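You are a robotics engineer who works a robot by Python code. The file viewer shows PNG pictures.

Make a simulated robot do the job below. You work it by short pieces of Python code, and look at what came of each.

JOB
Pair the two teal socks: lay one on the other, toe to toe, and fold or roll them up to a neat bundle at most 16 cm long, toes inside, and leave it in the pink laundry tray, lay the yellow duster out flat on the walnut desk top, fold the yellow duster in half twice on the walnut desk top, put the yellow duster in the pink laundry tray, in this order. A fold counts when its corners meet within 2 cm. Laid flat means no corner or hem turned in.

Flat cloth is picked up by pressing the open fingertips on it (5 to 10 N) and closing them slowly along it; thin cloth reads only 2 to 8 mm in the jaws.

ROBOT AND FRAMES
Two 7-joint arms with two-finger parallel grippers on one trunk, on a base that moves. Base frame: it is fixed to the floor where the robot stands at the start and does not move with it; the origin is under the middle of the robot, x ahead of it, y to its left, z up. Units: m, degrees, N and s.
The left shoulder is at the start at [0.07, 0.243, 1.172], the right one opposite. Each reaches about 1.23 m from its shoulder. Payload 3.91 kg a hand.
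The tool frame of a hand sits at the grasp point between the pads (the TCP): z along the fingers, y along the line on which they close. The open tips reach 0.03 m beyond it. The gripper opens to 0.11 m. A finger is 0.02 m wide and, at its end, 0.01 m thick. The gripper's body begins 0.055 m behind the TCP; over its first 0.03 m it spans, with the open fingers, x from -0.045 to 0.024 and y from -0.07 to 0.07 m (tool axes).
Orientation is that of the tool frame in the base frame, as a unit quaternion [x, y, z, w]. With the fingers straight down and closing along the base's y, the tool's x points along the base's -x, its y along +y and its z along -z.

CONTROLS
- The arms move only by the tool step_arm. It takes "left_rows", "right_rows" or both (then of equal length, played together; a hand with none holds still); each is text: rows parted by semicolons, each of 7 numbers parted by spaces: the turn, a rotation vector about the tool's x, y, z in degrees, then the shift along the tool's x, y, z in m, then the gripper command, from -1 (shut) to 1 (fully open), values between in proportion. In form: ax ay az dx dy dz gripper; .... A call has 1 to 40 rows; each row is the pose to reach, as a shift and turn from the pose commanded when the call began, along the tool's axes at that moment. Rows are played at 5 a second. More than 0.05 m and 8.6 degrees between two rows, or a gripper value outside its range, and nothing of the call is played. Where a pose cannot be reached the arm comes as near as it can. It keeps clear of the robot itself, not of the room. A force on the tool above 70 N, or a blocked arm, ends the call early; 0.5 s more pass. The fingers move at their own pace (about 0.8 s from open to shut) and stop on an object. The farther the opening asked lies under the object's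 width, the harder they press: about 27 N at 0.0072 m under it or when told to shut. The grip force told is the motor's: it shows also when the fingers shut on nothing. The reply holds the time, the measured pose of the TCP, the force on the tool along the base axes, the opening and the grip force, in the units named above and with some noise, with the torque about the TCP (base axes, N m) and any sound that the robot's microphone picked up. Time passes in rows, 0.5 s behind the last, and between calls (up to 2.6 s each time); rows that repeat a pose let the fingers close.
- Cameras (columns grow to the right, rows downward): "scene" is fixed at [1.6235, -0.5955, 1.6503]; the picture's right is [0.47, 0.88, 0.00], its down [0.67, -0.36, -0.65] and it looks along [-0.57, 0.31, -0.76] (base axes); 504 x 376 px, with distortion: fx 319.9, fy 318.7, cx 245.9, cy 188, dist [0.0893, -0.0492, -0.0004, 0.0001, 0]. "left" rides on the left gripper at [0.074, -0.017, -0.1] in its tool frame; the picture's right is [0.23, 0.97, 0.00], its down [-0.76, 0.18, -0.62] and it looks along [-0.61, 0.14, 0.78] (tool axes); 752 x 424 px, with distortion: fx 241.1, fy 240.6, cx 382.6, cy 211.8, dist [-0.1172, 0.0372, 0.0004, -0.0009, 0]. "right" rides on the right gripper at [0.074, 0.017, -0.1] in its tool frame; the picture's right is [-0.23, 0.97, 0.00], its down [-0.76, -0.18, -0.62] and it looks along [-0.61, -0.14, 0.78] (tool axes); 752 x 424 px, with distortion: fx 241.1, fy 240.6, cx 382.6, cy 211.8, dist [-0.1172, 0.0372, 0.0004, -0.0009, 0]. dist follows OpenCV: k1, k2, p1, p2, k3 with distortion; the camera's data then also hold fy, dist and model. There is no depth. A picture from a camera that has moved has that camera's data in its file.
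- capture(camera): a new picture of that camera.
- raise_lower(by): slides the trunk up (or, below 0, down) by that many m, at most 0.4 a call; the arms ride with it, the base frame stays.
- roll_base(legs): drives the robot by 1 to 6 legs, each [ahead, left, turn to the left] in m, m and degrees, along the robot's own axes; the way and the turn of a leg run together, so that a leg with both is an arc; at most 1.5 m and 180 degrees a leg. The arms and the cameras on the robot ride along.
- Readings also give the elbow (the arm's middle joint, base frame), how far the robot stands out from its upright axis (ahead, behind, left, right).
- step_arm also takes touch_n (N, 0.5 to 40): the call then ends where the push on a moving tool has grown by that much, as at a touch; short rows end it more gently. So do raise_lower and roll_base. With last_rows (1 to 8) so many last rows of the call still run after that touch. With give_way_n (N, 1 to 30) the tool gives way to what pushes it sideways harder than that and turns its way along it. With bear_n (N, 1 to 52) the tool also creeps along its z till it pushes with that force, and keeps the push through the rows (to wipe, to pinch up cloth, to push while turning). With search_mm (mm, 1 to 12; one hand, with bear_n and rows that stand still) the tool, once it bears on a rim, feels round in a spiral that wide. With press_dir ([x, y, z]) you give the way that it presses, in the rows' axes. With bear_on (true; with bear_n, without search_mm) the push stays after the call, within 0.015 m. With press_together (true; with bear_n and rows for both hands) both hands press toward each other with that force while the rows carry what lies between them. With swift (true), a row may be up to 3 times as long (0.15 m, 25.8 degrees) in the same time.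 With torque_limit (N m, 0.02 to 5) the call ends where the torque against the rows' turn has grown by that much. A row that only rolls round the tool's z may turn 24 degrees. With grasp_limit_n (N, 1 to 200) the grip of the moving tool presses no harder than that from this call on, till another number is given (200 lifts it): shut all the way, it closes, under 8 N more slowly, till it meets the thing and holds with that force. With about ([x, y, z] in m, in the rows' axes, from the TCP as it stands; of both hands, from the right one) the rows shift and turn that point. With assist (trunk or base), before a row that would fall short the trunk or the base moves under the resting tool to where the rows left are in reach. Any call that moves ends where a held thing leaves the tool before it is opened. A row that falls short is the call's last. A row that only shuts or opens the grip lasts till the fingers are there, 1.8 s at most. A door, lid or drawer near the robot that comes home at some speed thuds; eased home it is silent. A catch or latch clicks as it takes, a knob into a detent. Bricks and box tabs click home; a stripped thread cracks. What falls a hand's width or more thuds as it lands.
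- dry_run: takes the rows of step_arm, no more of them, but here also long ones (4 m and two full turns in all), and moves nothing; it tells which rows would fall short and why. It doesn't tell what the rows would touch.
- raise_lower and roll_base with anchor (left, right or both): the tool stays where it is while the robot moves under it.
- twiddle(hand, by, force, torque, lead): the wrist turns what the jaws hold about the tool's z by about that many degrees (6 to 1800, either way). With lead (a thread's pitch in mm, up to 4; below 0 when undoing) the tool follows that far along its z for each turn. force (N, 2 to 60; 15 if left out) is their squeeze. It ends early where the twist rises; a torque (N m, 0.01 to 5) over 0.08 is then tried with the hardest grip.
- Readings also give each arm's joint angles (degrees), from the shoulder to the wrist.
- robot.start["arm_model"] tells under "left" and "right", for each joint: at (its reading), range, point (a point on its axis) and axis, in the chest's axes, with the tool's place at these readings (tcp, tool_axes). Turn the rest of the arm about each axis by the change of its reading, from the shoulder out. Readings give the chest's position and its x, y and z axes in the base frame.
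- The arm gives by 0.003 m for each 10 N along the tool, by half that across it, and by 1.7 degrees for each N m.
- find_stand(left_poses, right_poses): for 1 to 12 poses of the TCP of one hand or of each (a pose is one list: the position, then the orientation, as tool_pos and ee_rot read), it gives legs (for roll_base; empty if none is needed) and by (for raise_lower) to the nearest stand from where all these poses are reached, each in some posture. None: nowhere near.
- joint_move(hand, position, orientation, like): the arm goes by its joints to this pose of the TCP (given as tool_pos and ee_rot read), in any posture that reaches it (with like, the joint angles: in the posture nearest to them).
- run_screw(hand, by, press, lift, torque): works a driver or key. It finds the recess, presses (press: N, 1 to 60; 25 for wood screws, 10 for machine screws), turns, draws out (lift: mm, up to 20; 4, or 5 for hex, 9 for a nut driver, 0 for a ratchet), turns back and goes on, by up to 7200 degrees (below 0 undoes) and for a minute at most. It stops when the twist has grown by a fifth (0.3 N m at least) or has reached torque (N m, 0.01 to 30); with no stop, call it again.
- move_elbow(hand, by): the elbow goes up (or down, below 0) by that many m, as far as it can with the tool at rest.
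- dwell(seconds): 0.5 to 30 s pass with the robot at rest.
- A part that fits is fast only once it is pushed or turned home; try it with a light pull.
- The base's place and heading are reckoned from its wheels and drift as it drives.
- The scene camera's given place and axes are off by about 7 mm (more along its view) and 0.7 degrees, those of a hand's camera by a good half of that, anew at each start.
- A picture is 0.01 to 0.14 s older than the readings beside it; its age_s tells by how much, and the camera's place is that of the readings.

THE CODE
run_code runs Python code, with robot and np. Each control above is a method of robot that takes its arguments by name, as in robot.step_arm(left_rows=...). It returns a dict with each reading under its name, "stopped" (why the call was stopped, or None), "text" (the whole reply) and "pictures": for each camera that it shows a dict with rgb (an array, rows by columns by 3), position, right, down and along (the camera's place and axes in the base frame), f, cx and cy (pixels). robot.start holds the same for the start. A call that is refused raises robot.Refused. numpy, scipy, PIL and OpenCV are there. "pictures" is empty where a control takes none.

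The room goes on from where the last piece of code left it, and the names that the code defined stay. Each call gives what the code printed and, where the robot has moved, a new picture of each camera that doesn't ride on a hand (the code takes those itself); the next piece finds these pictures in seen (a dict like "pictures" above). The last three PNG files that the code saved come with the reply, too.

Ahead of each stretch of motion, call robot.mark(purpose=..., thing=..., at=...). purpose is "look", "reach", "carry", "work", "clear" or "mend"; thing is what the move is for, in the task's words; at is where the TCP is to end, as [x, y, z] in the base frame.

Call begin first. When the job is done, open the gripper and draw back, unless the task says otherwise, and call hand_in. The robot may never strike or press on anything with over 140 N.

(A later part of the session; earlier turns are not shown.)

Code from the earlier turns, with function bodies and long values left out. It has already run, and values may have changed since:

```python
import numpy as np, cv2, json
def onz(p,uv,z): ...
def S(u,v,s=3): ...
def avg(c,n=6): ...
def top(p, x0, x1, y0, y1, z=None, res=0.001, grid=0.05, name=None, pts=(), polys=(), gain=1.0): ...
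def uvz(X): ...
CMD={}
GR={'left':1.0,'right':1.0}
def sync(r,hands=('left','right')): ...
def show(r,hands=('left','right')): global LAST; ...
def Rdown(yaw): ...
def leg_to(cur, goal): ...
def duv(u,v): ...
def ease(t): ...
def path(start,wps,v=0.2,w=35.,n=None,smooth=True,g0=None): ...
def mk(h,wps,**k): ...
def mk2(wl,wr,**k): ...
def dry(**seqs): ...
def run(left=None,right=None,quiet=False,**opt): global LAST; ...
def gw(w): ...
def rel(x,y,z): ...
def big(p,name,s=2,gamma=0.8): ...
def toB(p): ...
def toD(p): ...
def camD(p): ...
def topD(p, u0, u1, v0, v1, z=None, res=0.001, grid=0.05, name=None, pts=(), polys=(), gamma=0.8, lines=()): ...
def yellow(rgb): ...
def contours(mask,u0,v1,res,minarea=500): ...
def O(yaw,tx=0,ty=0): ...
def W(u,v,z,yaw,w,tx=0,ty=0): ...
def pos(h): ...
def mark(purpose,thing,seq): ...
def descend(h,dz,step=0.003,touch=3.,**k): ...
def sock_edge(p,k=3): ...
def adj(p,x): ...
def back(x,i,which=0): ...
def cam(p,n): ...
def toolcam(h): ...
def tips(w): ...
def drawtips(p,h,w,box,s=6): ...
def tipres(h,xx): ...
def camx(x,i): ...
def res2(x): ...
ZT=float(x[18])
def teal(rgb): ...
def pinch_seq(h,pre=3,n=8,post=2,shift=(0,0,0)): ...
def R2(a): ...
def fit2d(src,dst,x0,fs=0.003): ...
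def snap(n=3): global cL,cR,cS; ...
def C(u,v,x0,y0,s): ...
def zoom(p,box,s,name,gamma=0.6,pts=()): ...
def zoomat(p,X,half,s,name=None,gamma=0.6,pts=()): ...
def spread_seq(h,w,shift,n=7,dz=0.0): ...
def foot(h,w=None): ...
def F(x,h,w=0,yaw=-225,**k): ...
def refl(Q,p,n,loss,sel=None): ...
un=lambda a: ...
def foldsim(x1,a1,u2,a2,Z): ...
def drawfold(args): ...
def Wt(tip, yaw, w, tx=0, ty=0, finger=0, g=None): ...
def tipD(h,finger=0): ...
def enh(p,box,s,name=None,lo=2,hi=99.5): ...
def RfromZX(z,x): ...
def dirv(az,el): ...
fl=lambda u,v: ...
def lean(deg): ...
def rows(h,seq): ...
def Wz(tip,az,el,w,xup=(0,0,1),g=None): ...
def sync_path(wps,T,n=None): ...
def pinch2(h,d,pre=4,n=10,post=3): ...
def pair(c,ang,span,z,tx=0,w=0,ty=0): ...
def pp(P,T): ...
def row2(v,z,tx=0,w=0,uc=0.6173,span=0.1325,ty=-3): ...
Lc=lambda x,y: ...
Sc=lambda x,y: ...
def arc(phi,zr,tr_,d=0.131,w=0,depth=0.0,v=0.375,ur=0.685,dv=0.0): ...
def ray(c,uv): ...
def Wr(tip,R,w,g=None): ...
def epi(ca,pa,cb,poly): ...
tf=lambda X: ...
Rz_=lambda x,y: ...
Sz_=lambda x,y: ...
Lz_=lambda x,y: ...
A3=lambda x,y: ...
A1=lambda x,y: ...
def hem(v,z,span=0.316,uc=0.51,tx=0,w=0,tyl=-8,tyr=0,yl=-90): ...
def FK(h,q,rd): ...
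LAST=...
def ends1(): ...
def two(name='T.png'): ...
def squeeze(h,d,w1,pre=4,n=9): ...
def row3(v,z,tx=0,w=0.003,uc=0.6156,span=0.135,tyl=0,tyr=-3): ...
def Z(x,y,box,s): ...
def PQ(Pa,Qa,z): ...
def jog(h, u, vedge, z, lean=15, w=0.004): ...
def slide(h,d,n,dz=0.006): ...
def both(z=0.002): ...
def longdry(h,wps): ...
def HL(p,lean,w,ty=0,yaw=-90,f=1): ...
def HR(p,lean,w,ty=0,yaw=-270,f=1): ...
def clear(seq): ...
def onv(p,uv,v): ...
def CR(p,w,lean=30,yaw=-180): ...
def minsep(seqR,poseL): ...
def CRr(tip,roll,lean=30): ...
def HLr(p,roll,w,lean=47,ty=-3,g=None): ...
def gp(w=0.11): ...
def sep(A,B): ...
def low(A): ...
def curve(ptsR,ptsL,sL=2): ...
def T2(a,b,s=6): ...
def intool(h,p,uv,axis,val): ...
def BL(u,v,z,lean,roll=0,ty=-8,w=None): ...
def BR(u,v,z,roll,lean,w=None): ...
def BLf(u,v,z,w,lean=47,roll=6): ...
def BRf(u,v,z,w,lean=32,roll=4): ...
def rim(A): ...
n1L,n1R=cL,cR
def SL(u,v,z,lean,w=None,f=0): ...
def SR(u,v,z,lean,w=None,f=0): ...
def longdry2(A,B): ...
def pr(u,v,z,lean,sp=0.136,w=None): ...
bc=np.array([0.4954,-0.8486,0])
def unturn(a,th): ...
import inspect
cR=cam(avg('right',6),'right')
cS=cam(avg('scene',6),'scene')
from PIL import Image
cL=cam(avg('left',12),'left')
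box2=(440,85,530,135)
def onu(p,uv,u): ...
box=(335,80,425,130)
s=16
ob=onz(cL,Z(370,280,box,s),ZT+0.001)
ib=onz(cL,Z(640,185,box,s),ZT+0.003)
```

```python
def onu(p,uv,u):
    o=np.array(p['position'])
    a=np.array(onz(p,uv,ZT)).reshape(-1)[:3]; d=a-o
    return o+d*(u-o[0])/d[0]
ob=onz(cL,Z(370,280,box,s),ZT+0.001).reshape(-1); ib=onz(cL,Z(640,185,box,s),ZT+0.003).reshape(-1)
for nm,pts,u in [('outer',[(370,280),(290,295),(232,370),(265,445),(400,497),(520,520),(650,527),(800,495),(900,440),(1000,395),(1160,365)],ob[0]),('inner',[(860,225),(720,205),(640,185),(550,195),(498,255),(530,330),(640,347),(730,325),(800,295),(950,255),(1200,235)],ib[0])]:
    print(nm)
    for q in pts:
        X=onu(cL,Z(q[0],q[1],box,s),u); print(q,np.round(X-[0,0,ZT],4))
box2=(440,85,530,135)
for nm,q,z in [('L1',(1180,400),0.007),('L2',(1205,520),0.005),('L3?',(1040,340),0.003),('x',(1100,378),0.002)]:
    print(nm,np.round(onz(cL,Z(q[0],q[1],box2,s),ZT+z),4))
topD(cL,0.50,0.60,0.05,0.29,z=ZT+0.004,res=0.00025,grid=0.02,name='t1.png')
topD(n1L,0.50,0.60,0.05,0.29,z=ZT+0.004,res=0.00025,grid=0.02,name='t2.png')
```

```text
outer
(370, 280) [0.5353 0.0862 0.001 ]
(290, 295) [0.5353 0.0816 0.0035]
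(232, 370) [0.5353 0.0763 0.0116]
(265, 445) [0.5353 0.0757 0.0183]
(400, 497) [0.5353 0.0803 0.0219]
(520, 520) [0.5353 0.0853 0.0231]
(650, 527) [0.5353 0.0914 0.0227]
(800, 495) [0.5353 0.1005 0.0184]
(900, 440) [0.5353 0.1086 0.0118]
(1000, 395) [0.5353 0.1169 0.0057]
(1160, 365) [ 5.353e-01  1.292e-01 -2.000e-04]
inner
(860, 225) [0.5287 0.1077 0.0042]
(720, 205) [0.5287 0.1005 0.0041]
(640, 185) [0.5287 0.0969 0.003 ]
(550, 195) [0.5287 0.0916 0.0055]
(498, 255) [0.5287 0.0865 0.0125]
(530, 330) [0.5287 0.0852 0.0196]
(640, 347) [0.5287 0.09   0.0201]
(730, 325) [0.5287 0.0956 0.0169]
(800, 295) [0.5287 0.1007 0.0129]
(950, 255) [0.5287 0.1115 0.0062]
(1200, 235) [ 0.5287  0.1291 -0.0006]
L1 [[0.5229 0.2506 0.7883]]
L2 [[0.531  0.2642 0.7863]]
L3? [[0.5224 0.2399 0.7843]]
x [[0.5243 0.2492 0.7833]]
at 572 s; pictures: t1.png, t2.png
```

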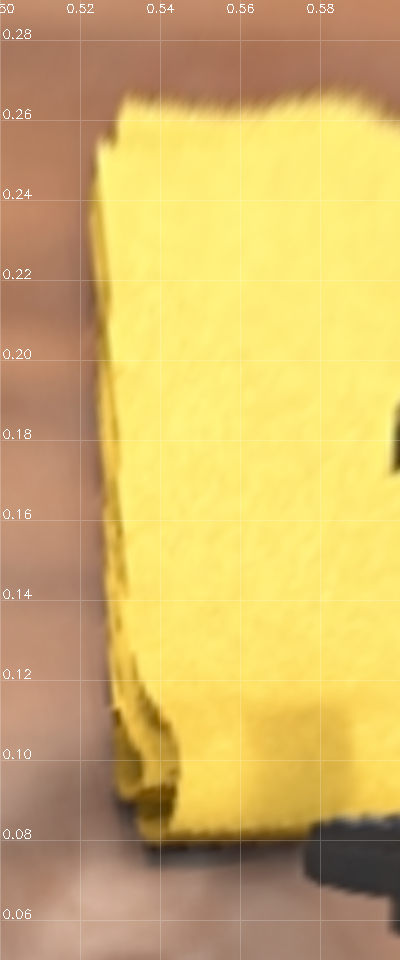

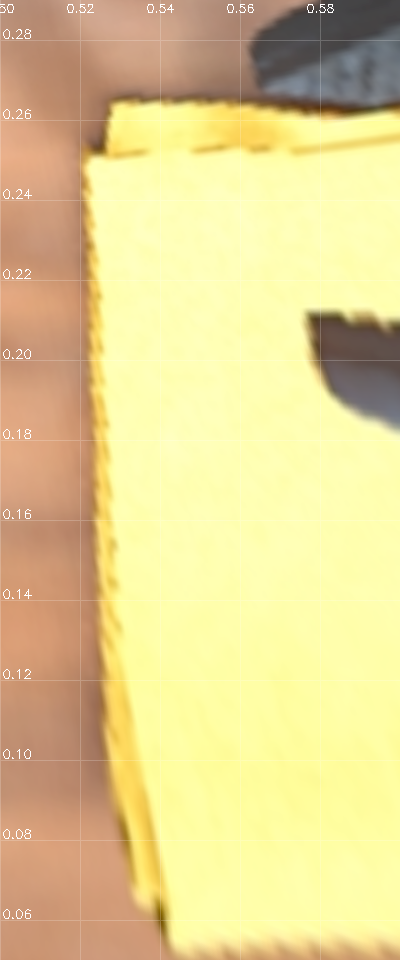

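```python
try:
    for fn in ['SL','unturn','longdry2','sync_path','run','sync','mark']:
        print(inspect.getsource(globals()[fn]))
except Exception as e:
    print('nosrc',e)
a=SL(0.557,0.085,0.06,-25); print(a)
print(unturn(a,22)); print(unturn(a,-22))
print(CMD, GR)
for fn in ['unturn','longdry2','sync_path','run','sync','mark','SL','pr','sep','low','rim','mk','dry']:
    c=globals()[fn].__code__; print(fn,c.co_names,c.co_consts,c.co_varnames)
```

```text
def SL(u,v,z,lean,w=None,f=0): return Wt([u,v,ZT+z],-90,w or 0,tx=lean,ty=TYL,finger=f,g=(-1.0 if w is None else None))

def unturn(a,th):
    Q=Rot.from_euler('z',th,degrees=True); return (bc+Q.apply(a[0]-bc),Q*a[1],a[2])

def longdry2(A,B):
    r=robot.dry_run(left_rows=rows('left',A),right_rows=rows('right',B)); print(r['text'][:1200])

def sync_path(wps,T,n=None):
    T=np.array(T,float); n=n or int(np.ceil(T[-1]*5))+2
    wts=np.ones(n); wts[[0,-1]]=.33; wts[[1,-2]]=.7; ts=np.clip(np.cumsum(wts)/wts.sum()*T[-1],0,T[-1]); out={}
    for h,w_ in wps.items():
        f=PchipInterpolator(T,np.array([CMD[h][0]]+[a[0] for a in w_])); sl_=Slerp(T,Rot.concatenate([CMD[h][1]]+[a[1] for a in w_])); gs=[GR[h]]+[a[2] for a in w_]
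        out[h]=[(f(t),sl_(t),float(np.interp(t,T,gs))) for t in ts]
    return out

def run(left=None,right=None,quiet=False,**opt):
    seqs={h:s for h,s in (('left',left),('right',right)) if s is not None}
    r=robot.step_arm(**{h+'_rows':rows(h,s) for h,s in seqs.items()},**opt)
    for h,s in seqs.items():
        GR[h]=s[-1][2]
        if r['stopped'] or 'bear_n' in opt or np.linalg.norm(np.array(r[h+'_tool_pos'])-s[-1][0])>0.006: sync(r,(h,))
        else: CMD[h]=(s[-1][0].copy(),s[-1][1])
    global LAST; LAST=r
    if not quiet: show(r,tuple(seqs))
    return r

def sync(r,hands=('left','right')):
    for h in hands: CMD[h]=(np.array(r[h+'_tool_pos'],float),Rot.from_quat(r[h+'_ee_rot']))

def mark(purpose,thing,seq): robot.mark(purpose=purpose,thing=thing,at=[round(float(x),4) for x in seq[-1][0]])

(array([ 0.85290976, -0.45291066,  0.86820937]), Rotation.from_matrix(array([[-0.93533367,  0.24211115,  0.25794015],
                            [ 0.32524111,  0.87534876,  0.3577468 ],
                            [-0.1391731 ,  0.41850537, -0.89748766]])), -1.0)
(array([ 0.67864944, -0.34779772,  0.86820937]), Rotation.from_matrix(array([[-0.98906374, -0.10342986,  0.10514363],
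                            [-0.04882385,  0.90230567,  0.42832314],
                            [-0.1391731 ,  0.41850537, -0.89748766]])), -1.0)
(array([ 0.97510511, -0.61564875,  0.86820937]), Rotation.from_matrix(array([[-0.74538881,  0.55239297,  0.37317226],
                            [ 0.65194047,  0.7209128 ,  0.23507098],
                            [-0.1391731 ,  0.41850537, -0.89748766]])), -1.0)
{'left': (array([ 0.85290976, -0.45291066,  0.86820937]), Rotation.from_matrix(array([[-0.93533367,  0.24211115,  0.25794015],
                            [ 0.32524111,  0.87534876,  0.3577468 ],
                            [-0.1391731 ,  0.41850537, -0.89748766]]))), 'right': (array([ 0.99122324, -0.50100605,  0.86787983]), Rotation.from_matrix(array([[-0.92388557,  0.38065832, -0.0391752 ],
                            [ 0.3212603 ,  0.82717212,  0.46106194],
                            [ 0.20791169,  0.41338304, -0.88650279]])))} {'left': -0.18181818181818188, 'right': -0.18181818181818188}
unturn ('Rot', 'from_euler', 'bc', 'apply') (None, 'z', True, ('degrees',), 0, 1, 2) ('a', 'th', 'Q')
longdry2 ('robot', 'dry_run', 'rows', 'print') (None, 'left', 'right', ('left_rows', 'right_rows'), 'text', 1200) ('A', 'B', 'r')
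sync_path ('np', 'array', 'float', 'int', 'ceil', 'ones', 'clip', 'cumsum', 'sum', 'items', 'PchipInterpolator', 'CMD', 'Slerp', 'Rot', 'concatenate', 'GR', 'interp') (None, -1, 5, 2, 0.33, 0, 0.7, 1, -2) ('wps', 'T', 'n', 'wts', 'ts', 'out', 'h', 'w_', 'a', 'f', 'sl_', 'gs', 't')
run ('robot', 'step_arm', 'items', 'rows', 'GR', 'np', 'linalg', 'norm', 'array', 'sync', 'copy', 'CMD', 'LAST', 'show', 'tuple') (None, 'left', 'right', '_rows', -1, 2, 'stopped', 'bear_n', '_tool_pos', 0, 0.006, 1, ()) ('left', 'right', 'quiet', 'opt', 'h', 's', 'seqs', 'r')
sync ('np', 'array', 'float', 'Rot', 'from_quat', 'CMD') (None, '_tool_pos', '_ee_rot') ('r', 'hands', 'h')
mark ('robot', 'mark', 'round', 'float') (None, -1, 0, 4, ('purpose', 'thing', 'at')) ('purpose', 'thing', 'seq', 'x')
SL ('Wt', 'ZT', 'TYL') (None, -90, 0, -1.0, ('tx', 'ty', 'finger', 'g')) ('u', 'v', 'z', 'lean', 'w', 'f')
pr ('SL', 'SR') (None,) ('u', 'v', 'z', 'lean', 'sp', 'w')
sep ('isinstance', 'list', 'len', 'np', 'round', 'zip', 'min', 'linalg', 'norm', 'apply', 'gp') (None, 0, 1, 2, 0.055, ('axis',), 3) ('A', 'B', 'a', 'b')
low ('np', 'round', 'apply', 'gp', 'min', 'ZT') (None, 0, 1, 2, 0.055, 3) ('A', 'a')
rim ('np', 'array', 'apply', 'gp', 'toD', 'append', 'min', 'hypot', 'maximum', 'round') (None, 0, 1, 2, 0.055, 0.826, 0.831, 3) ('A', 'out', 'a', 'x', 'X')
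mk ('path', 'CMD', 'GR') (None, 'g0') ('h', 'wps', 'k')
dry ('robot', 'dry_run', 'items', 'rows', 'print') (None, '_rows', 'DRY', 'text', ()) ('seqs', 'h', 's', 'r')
at 572 s; pictures: none, as the robot has not moved
```

```python
print('bc',bc, {k:LAST[k] for k in LAST if k not in('text','pictures')})
for lean in (-30,-35,-40,-45):
    A=[SL(0.557,0.075,0.002,lean,w=0.04,f=-1),SL(0.557,0.097,0.003,lean,w=0.005,f=-1)]
    B=[SR(0.694,0.075,0.002,lean,w=0.04,f=-1),SR(0.694,0.097,0.003,lean,w=0.005,f=-1)]
    print('lean',lean,'low',low(A),low(B),'sep',sep(A,B))
    longdry2(A,B)
    longdry2([unturn(a,22) for a in A],[unturn(b,22) for b in B])
```

```text
bc [ 0.4954 -0.8486  0.    ] {'stopped': None, 't': 571.7, 'left_tool_pos': [0.8509, -0.4522, 0.8706], 'left_ee_rot': [0.146, 0.962, 0.202, 0.107], 'left_contact_force': [-0.2, -0.6, 0.2], 'left_torque': [0.01, 0.0, -0.01], 'left_width': 0.0451, 'left_grasp_force': 0.0, 'left_joint angles': [82.1, 6.7, -106.5, 122.9, 47.3, -85.9, 33.7], 'left_elbow': [0.4364, -0.1901, 1.1425], 'right_tool_pos': [0.9906, -0.5031, 0.8717], 'right_ee_rot': [0.183, 0.954, 0.228, -0.065], 'right_contact_force': [-0.3, 1.3, -1.0], 'right_torque': [-0.01, -0.03, -0.01], 'right_width': 0.0444, 'right_grasp_force': 0.0, 'right_joint angles': [54.2, 86.8, -83.2, 143.1, -134.9, 53.5, -18.6], 'right_elbow': [1.2782, -0.979, 1.1919], "left joints allow a turn about the tool's z of": [190.0, -200.0], "right joints allow a turn about the tool's z of": [190.0, -150.0], 'trunk travel left (down, up)': [-0.672, 0.268], 'robot x, y, heading': [0.4954, -0.8486, 71.3], 'stands out': [0.702, 0.27, 0.357, 0.869], 'chest position': [0.5046, -0.8417, 1.2268], 'chest axes': [[0.3222, 0.9466, -0.007], [-0.9466, 0.3223, 0.0044], [0.0064, 0.0052, 1.0]], 'stops so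 far': 1}
lean -30 low [-0.005 -0.004] [-0.006 -0.005] sep [0.034 0.031]
every row is in reach
every row is in reach
lean -35 low [-0.006 -0.005] [-0.007 -0.006] sep [0.032 0.029]
every row is in reach
every row is in reach
lean -40 low [-0.007 -0.006] [-0.008 -0.007] sep [0.03  0.026]
every row is in reach
every row is in reach
lean -45 low [-0.008 -0.007] [-0.008 -0.007] sep [0.027 0.024]
every row is in reach
every row is in reach
at 572 s; pictures: scene
```

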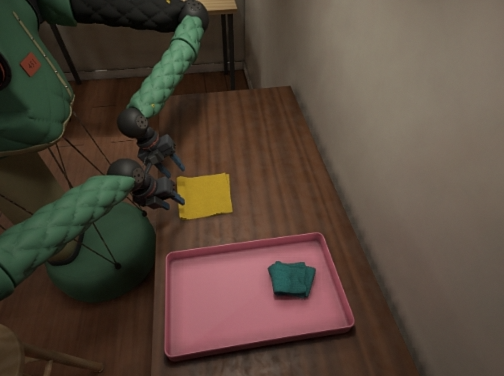

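```python
cR=cam(avg('right',8),'right')
topD(cR,0.56,0.74,0.04,0.30,z=ZT+0.007,res=0.0003,grid=0.02,name='t1.png')
zoom(cR,(330,120,440,195),12,'z1.png',gamma=1.0)
zoom(cS,(165,160,245,230),12,'z2.png',gamma=0.9)
```

```text
at 572 s; pictures: t1.png, z1.png, z2.png
```

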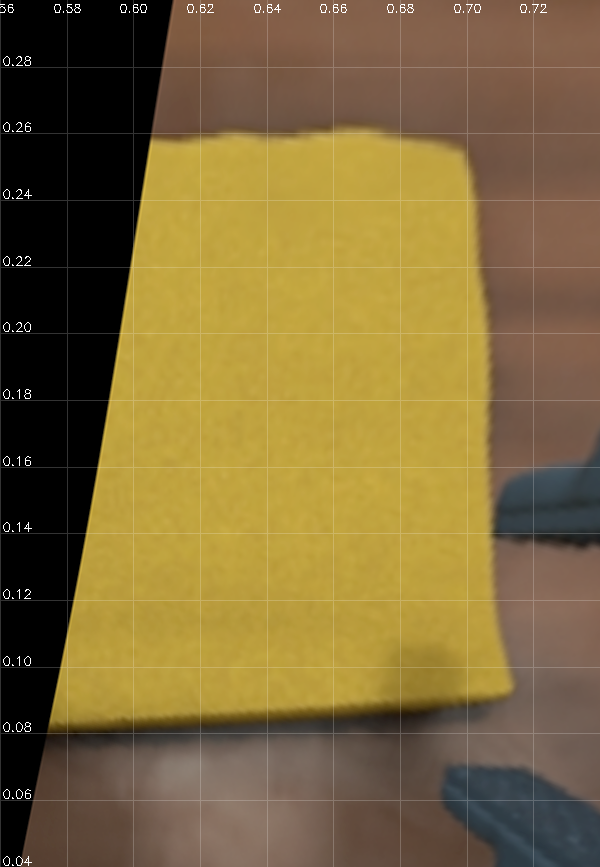

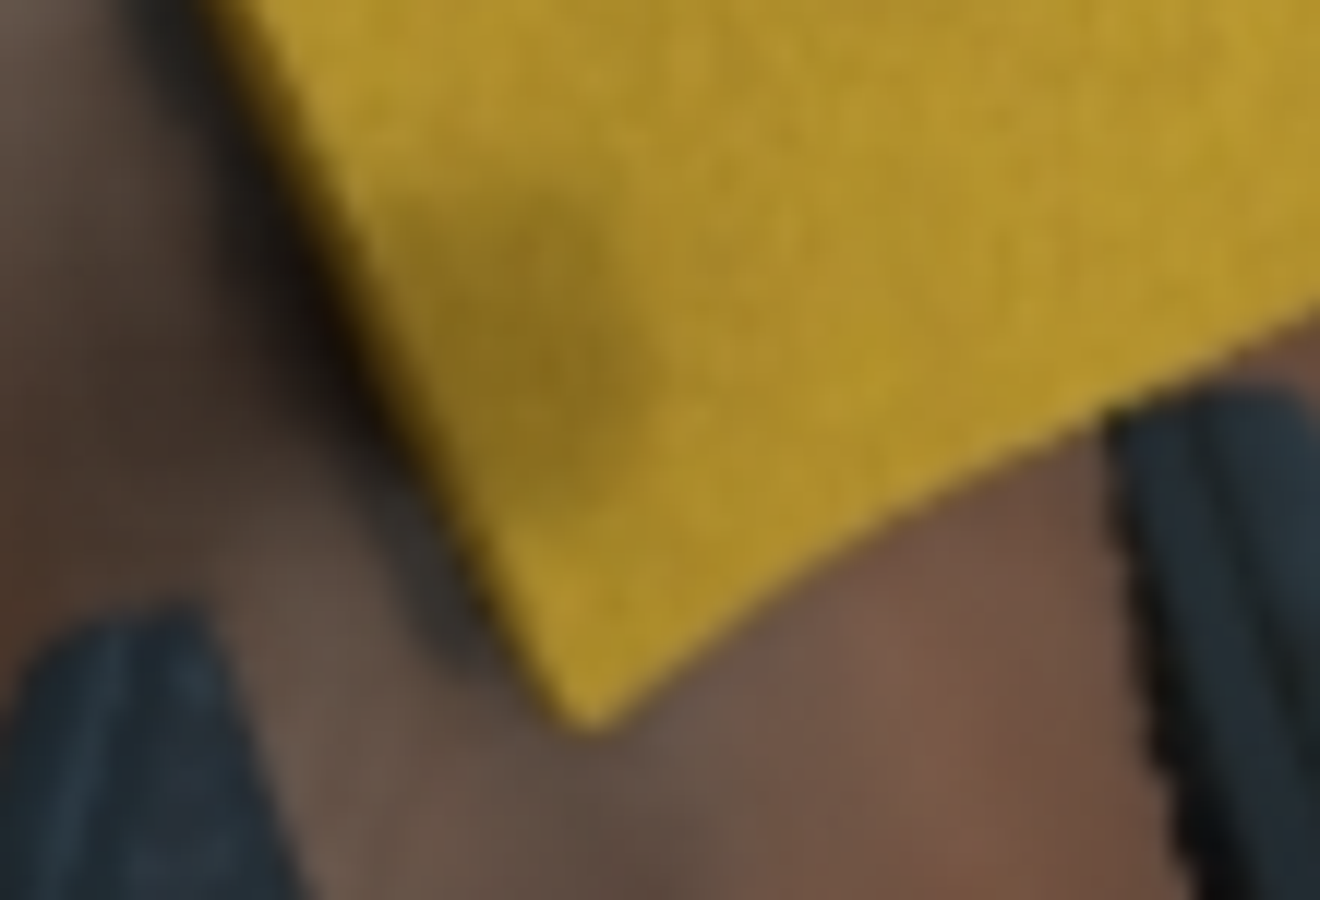

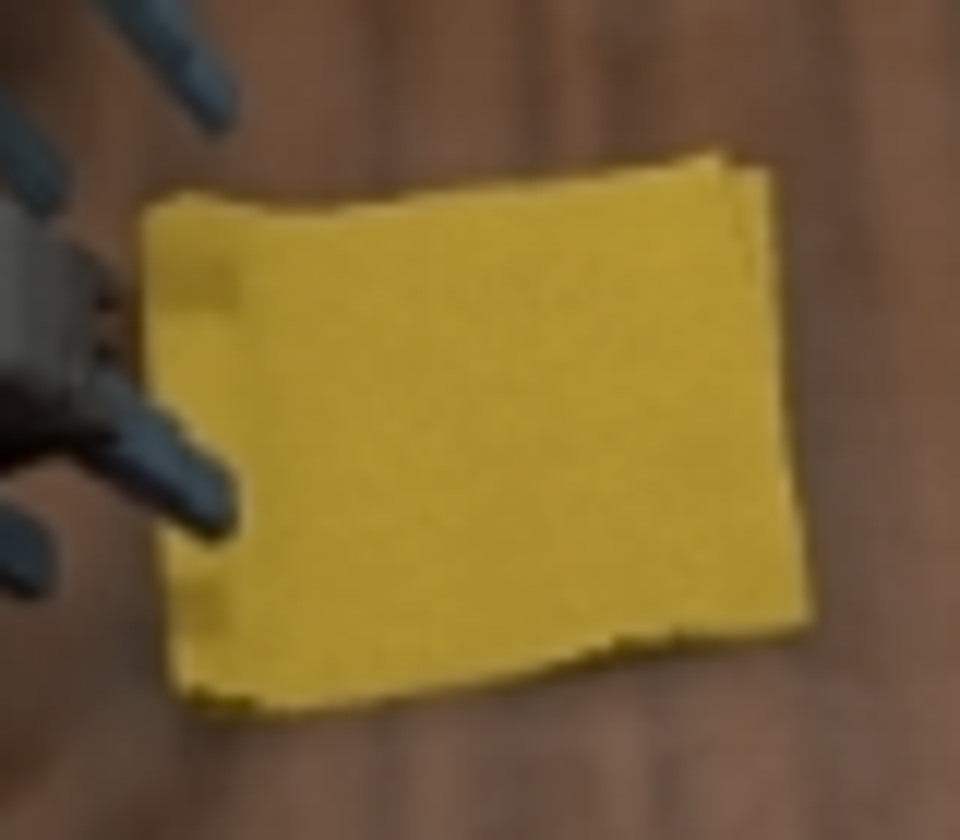

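```python
A=[SL(0.557,0.116,0.035,0,w=0.048,f=1),SL(0.557,0.117,0.013,8,w=0.048,f=1)]
B=[SR(0.693,0.123,0.035,0,w=0.048,f=1),SR(0.693,0.124,0.013,8,w=0.048,f=1)]
q=sync_path({'left':A,'right':B},[0,1.2,2.0])
print(low(q['left']),low(q['right']),sep(q['left'],q['right']).min())
dry(**q)
mark('mend','yellow duster',q['left'])
r=run(**q)
for h in('left','right'): print(h,tipD(h,1)-[0,0,ZT],tipD(h,-1)-[0,0,ZT],toD(np.array(r[h+'_elbow'])))
snap(4)
```

```text
[0.044 0.042 0.04  0.039 0.037 0.035 0.034 0.028 0.022 0.016 0.012 0.01 ] [0.043 0.042 0.04  0.038 0.036 0.035 0.033 0.027 0.022 0.016 0.011 0.009] 0.033
DRY every row is in reach
t 574.6 stopped: None | base [0.4954, -0.8486, 71.3]
  left [0.8596, -0.4306, 0.8288] F [0.1, -0.1, 0.2] w 0.047 g 0.2 q [75.6, 11.6, -99.5, 110.2, 78.6, -73.9, 8.7] elb [0.39, -0.1893, 1.0845]
  right [0.9998, -0.4704, 0.8289] F [0.3, -0.1, -0.1] w 0.0473 g 0.0 q [61.1, 75.4, -84.4, 127.1, -96.1, 72.5, -40.5] elb [1.2862, -0.8826, 1.1465]
   ["left joints allow a turn about the tool's z of: [180.0, -180.0]", "right joints allow a turn about the tool's z of: [210.0, -130.0]", 'stops so far: 1']
left [0.55687092 0.11460286 0.01481846] [0.55608721 0.06807756 0.02143528] [0.0294062  0.16927161 1.0845    ]
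right [0.69101544 0.12319378 0.01524242] [0.69247786 0.07637386 0.02180337] [ 1.10359584 -0.19122244  1.1465    ]
at 575 s; pictures: scene
```

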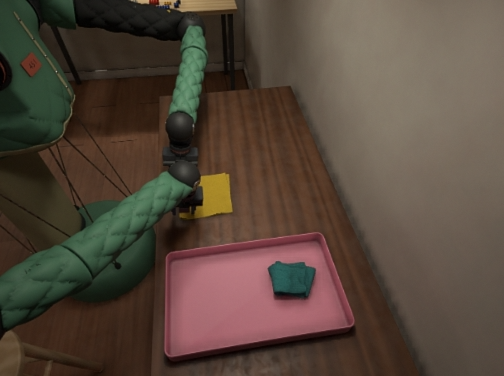

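```python
cL=cam(avg('left',6),'left'); cR=cam(avg('right',6),'right')
zoom(cL,(290,60,560,260),5,'z1.png',gamma=1.0)
zoom(cR,(250,40,520,240),5,'z2.png',gamma=0.9)
p1L,p1R=cL,cR
topD(cL,0.50,0.62,0.05,0.29,z=ZT+0.006,res=0.00025,grid=0.02,name='t1.png',gamma=1.0)
```

```text
at 575 s; pictures: z1.png, z2.png, t1.png
```

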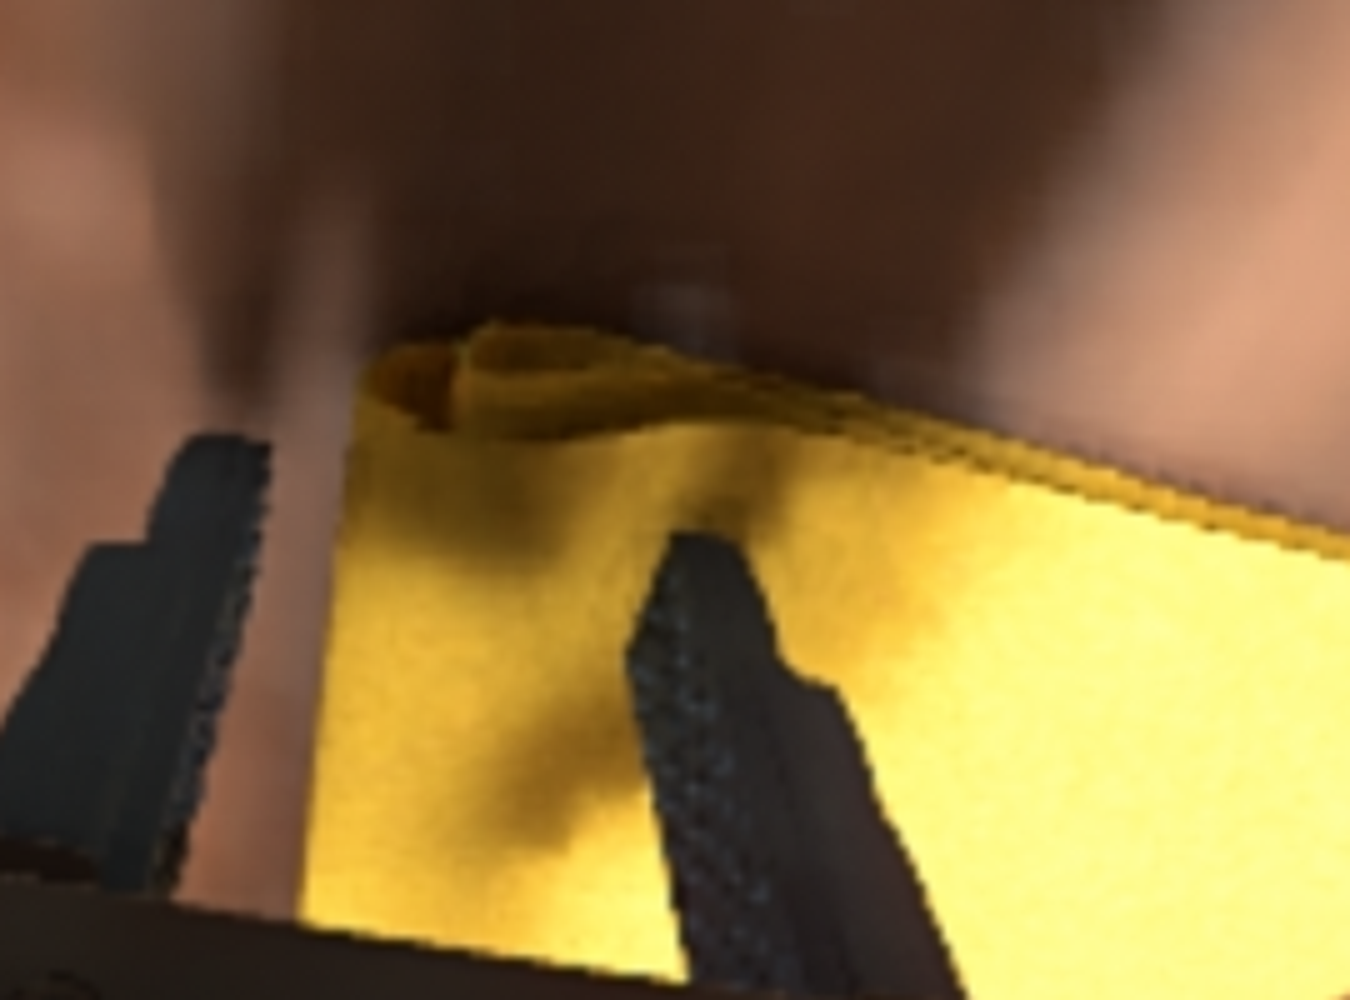

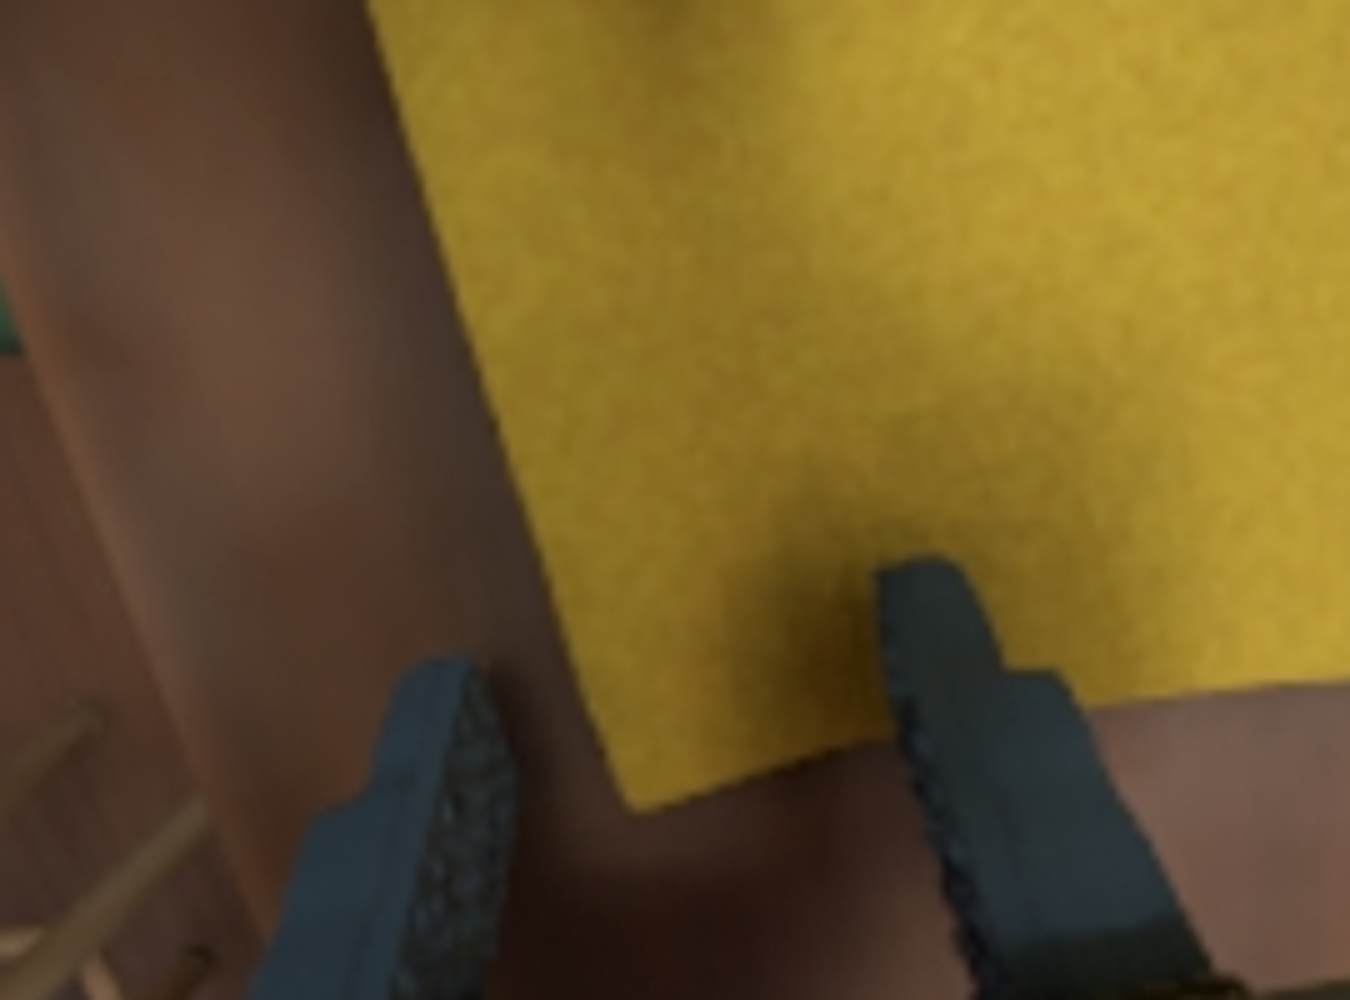

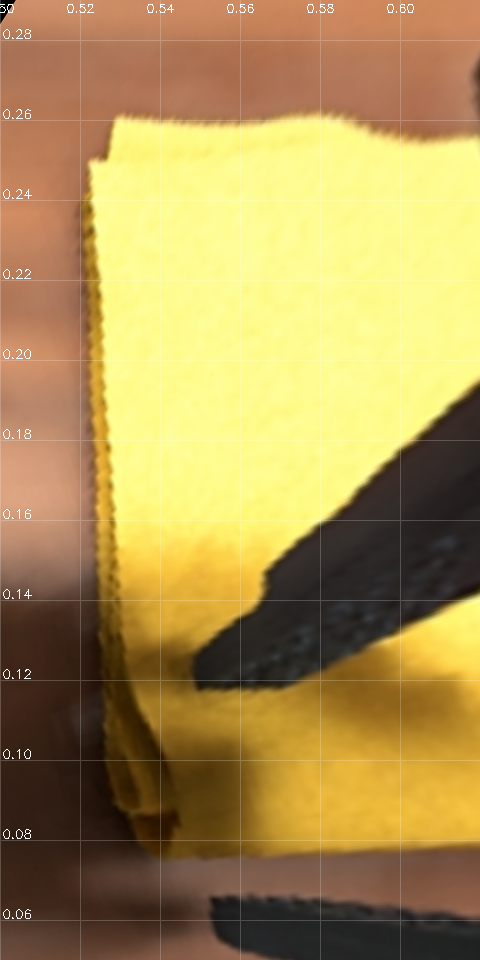

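```python
def gp2(v,z,lean,w,f=1,dv=0.007,u=0.557): return SL(u,v,z,lean,w,f),SR(u+0.137,v+dv,z,lean,w,f)
W_=[gp2(0.119,0.0068,8,0.048),gp2(0.118,0.0068,8,0.028),gp2(0.113,0.009,8,0.014),gp2(0.109,0.011,8,0.005)]
last=[(a[0],a[1],-1.0) for a in W_[-1]]
A=[w[0] for w in W_]+[last[0],last[0]]; B=[w[1] for w in W_]+[last[1],last[1]]
q=sync_path({'left':A,'right':B},[0,0.9,2.1,3.0,3.7,4.1,4.6])
print(low(q['left']),low(q['right']),sep(q['left'],q['right']).min())
mark('mend','yellow duster',q['left'])
r=run(**q)
for h in('left','right'): print(h,tipD(h,1)-[0,0,ZT],tipD(h,-1)-[0,0,ZT])
cL=cam(avg('left',6),'left'); cR=cam(avg('right',6),'right')
zoom(cL,(290,60,560,260),5,'z1.png',gamma=0.8)
zoom(cR,(250,40,520,240),5,'z2.png',gamma=0.9)
p2L,p2R=cL,cR
topD(cL,0.50,0.62,0.05,0.29,z=ZT+0.006,res=0.00025,grid=0.02,name='t1.png',gamma=1.0)
```

```text
[0.009 0.008 0.006 0.005 0.004 0.004 0.004 0.003 0.003 0.004 0.004 0.004
 0.004 0.005 0.005 0.006 0.007 0.007 0.008 0.008 0.008 0.008 0.008 0.008
 0.008] [0.009 0.007 0.006 0.004 0.003 0.003 0.003 0.003 0.003 0.003 0.003 0.003
 0.004 0.004 0.005 0.005 0.006 0.007 0.007 0.007 0.008 0.008 0.008 0.008
 0.008] 0.04
t 580.9 stopped: stopped in row 20 (right hand): the held thing left the tool; the commanded pose is now the measured one | base [0.4954, -0.8486, 71.3]
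  left [0.8656, -0.4165, 0.8237] F [1.1, 0.4, -0.3] w 0.0043 g 27.0 q [75.4, 11.7, -99.3, 108.6, 78.8, -73.9, 7.0] elb [0.3858, -0.1913, 1.0843]
  right [1.0039, -0.4583, 0.8252] F [-0.5, 0.7, 0.5] w 0.004 g 0.8 q [60.9, 74.3, -83.9, 125.3, -95.5, 72.7, -41.5] elb [1.2857, -0.8707, 1.1405]
   ["left joints allow a turn about the tool's z of: [180.0, -170.0]", "right joints allow a turn about the tool's z of: [210.0, -130.0]", 'stops so far: 1', 'stopped in row 20 (right hand): the held thing left the tool; the commanded pose is now the measured one']
left [0.5575417  0.1088157  0.01271868] [0.5574707  0.10455795 0.01331572]
right [0.69141054 0.11451026 0.01458364] [0.69153622 0.1105514  0.01514186]
at 581 s; pictures: scene, z1.png, z2.png, t1.png
```

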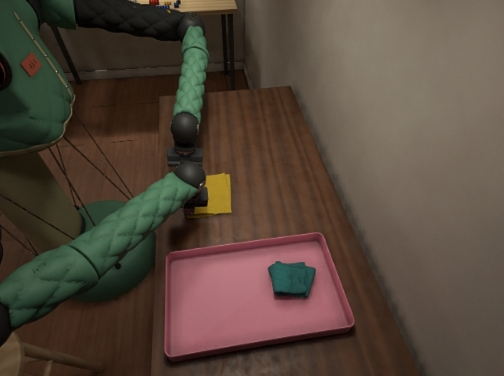

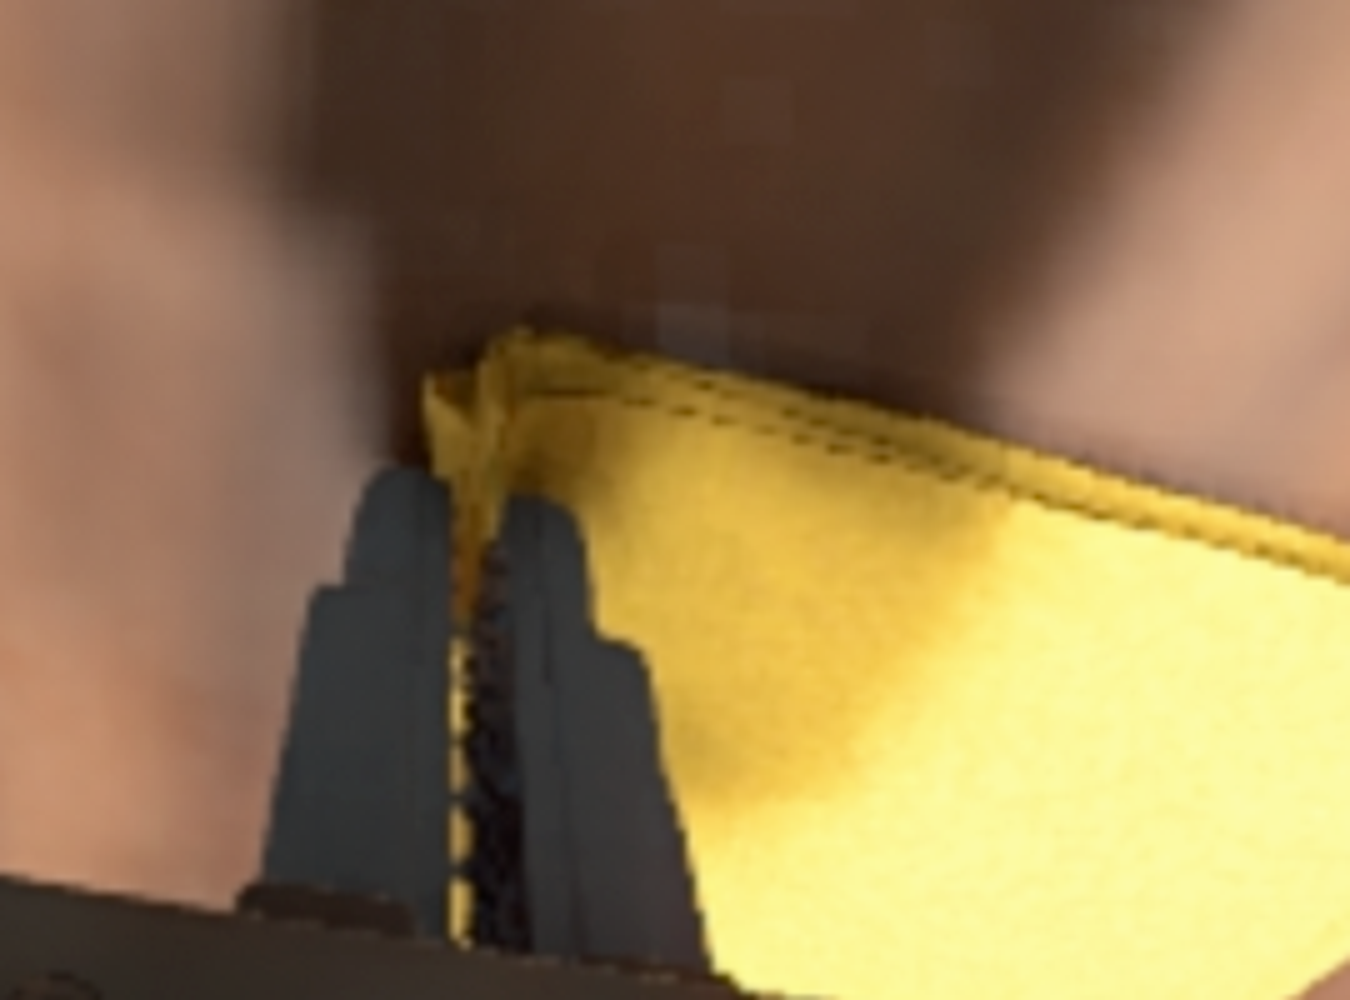

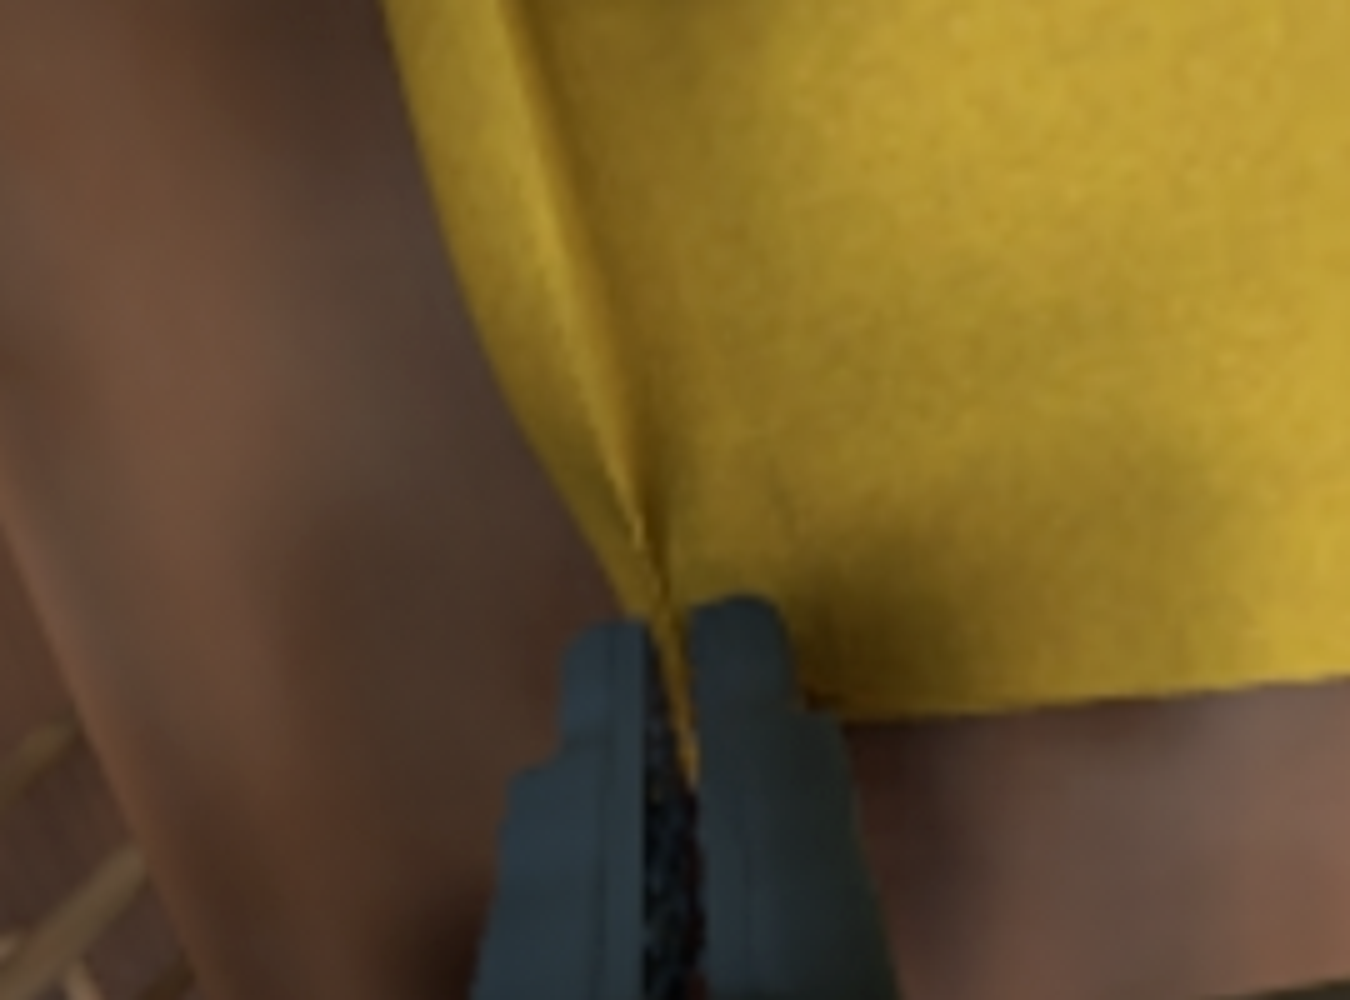

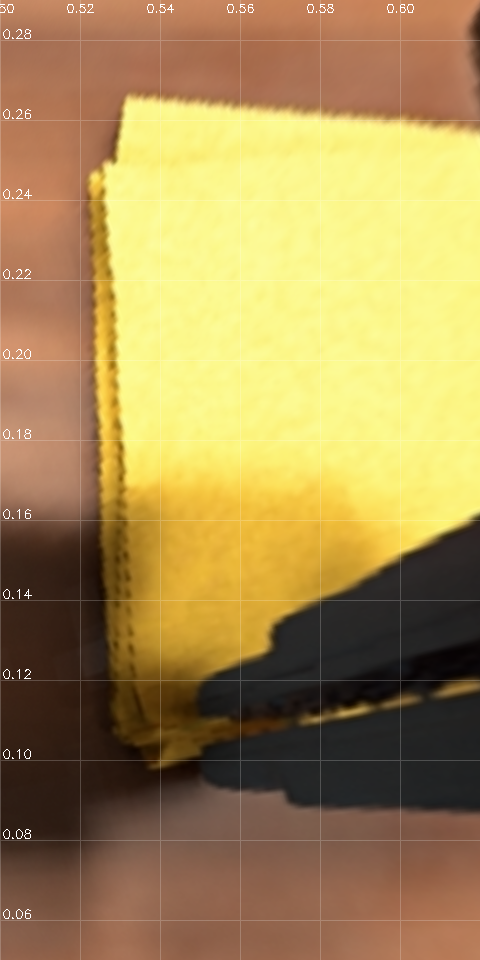

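```python
cL=cam(avg('left',12),'left')
zoomat(cL,[0.53,0.25,ZT+0.005],40,12,'z1.png',gamma=1.2)
zoom(cL,(365,115,425,175),16,'z2.png',gamma=0.6)
cS=cam(avg('scene',8),'scene')
zoom(cS,(165,160,245,230),12,'z3.png',gamma=0.9)
```

```text
at 581 s; pictures: z1.png, z2.png, z3.png
```

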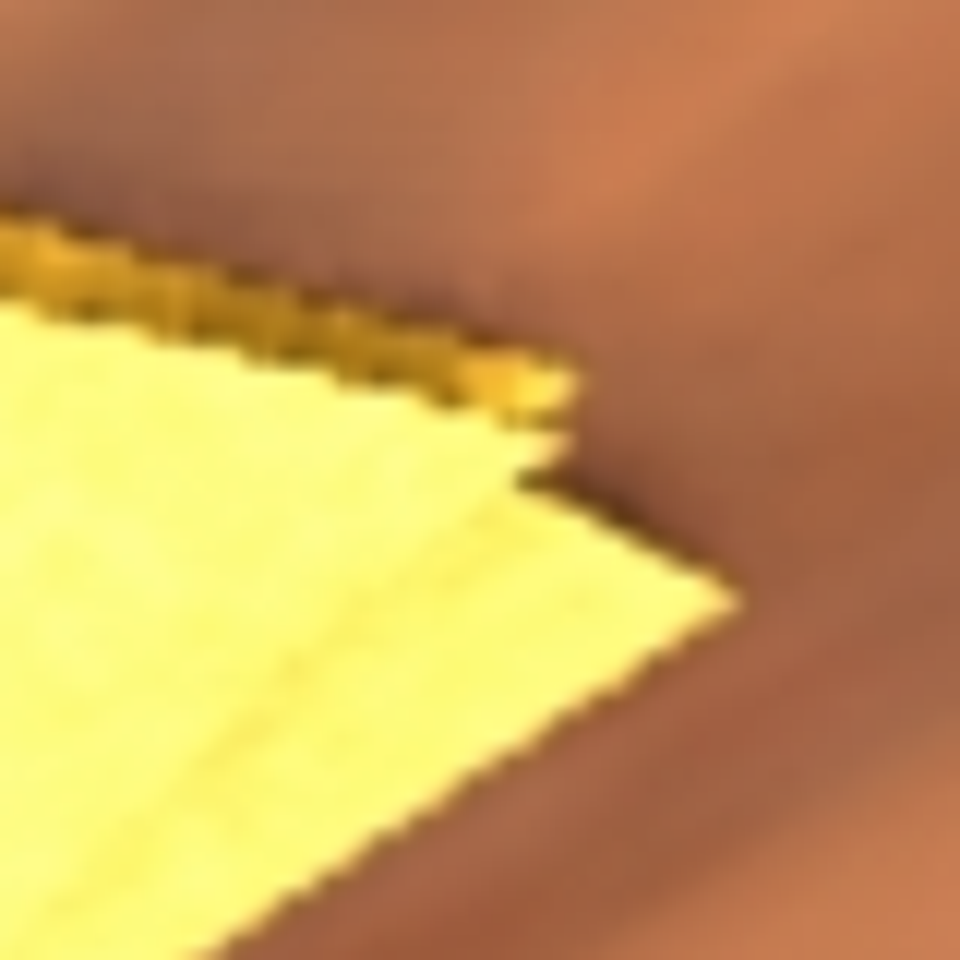

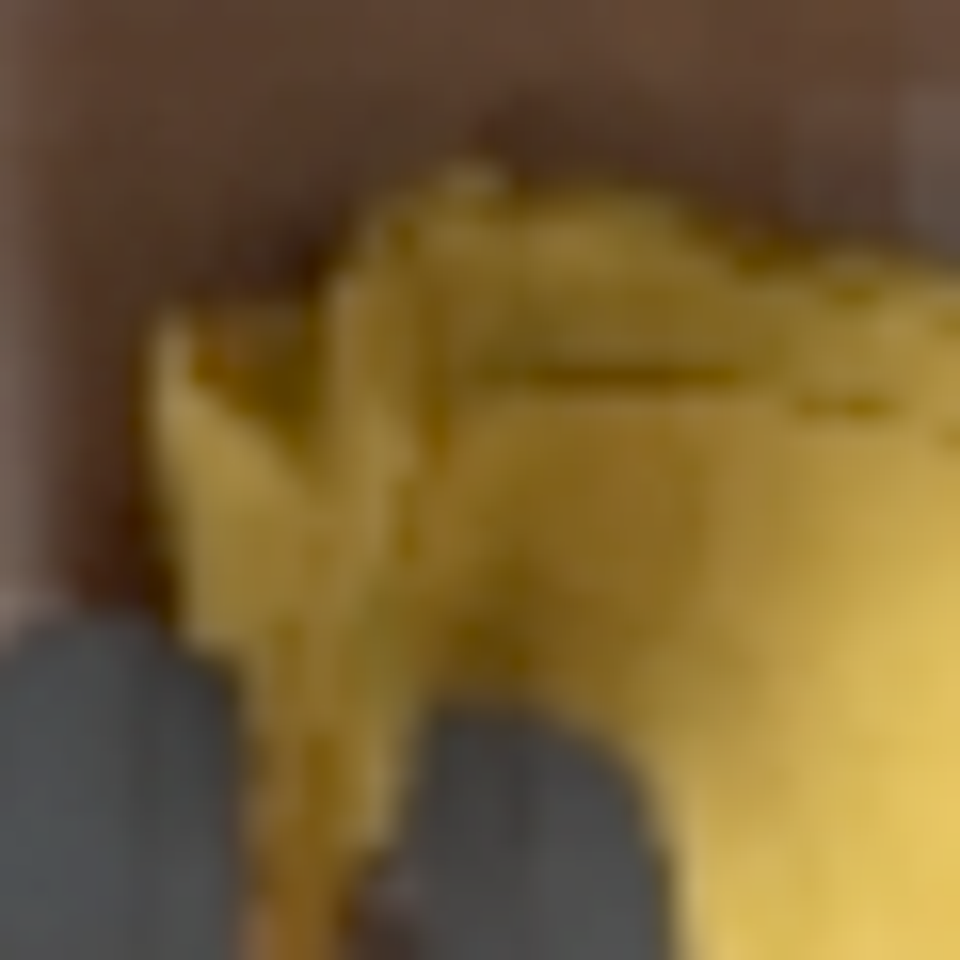

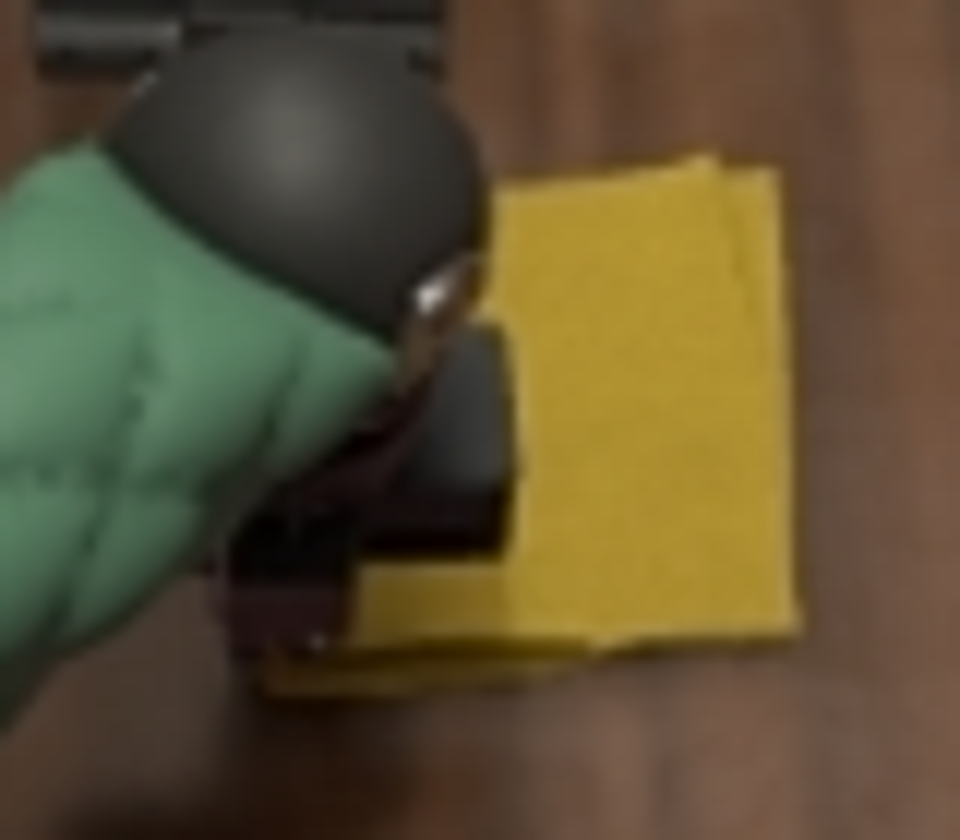

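```python
topD(p1L,0.50,0.72,0.20,0.29,z=ZT+0.005,res=0.0002,grid=0.02,name='t1.png',gamma=1.5)
topD(cL,0.50,0.72,0.20,0.29,z=ZT+0.005,res=0.0002,grid=0.02,name='t2.png',gamma=1.5)
topD(p2R,0.56,0.74,0.06,0.29,z=ZT+0.005,res=0.0003,grid=0.02,name='t3.png',gamma=1.0)
```

```text
at 581 s; pictures: t1.png, t2.png, t3.png
```

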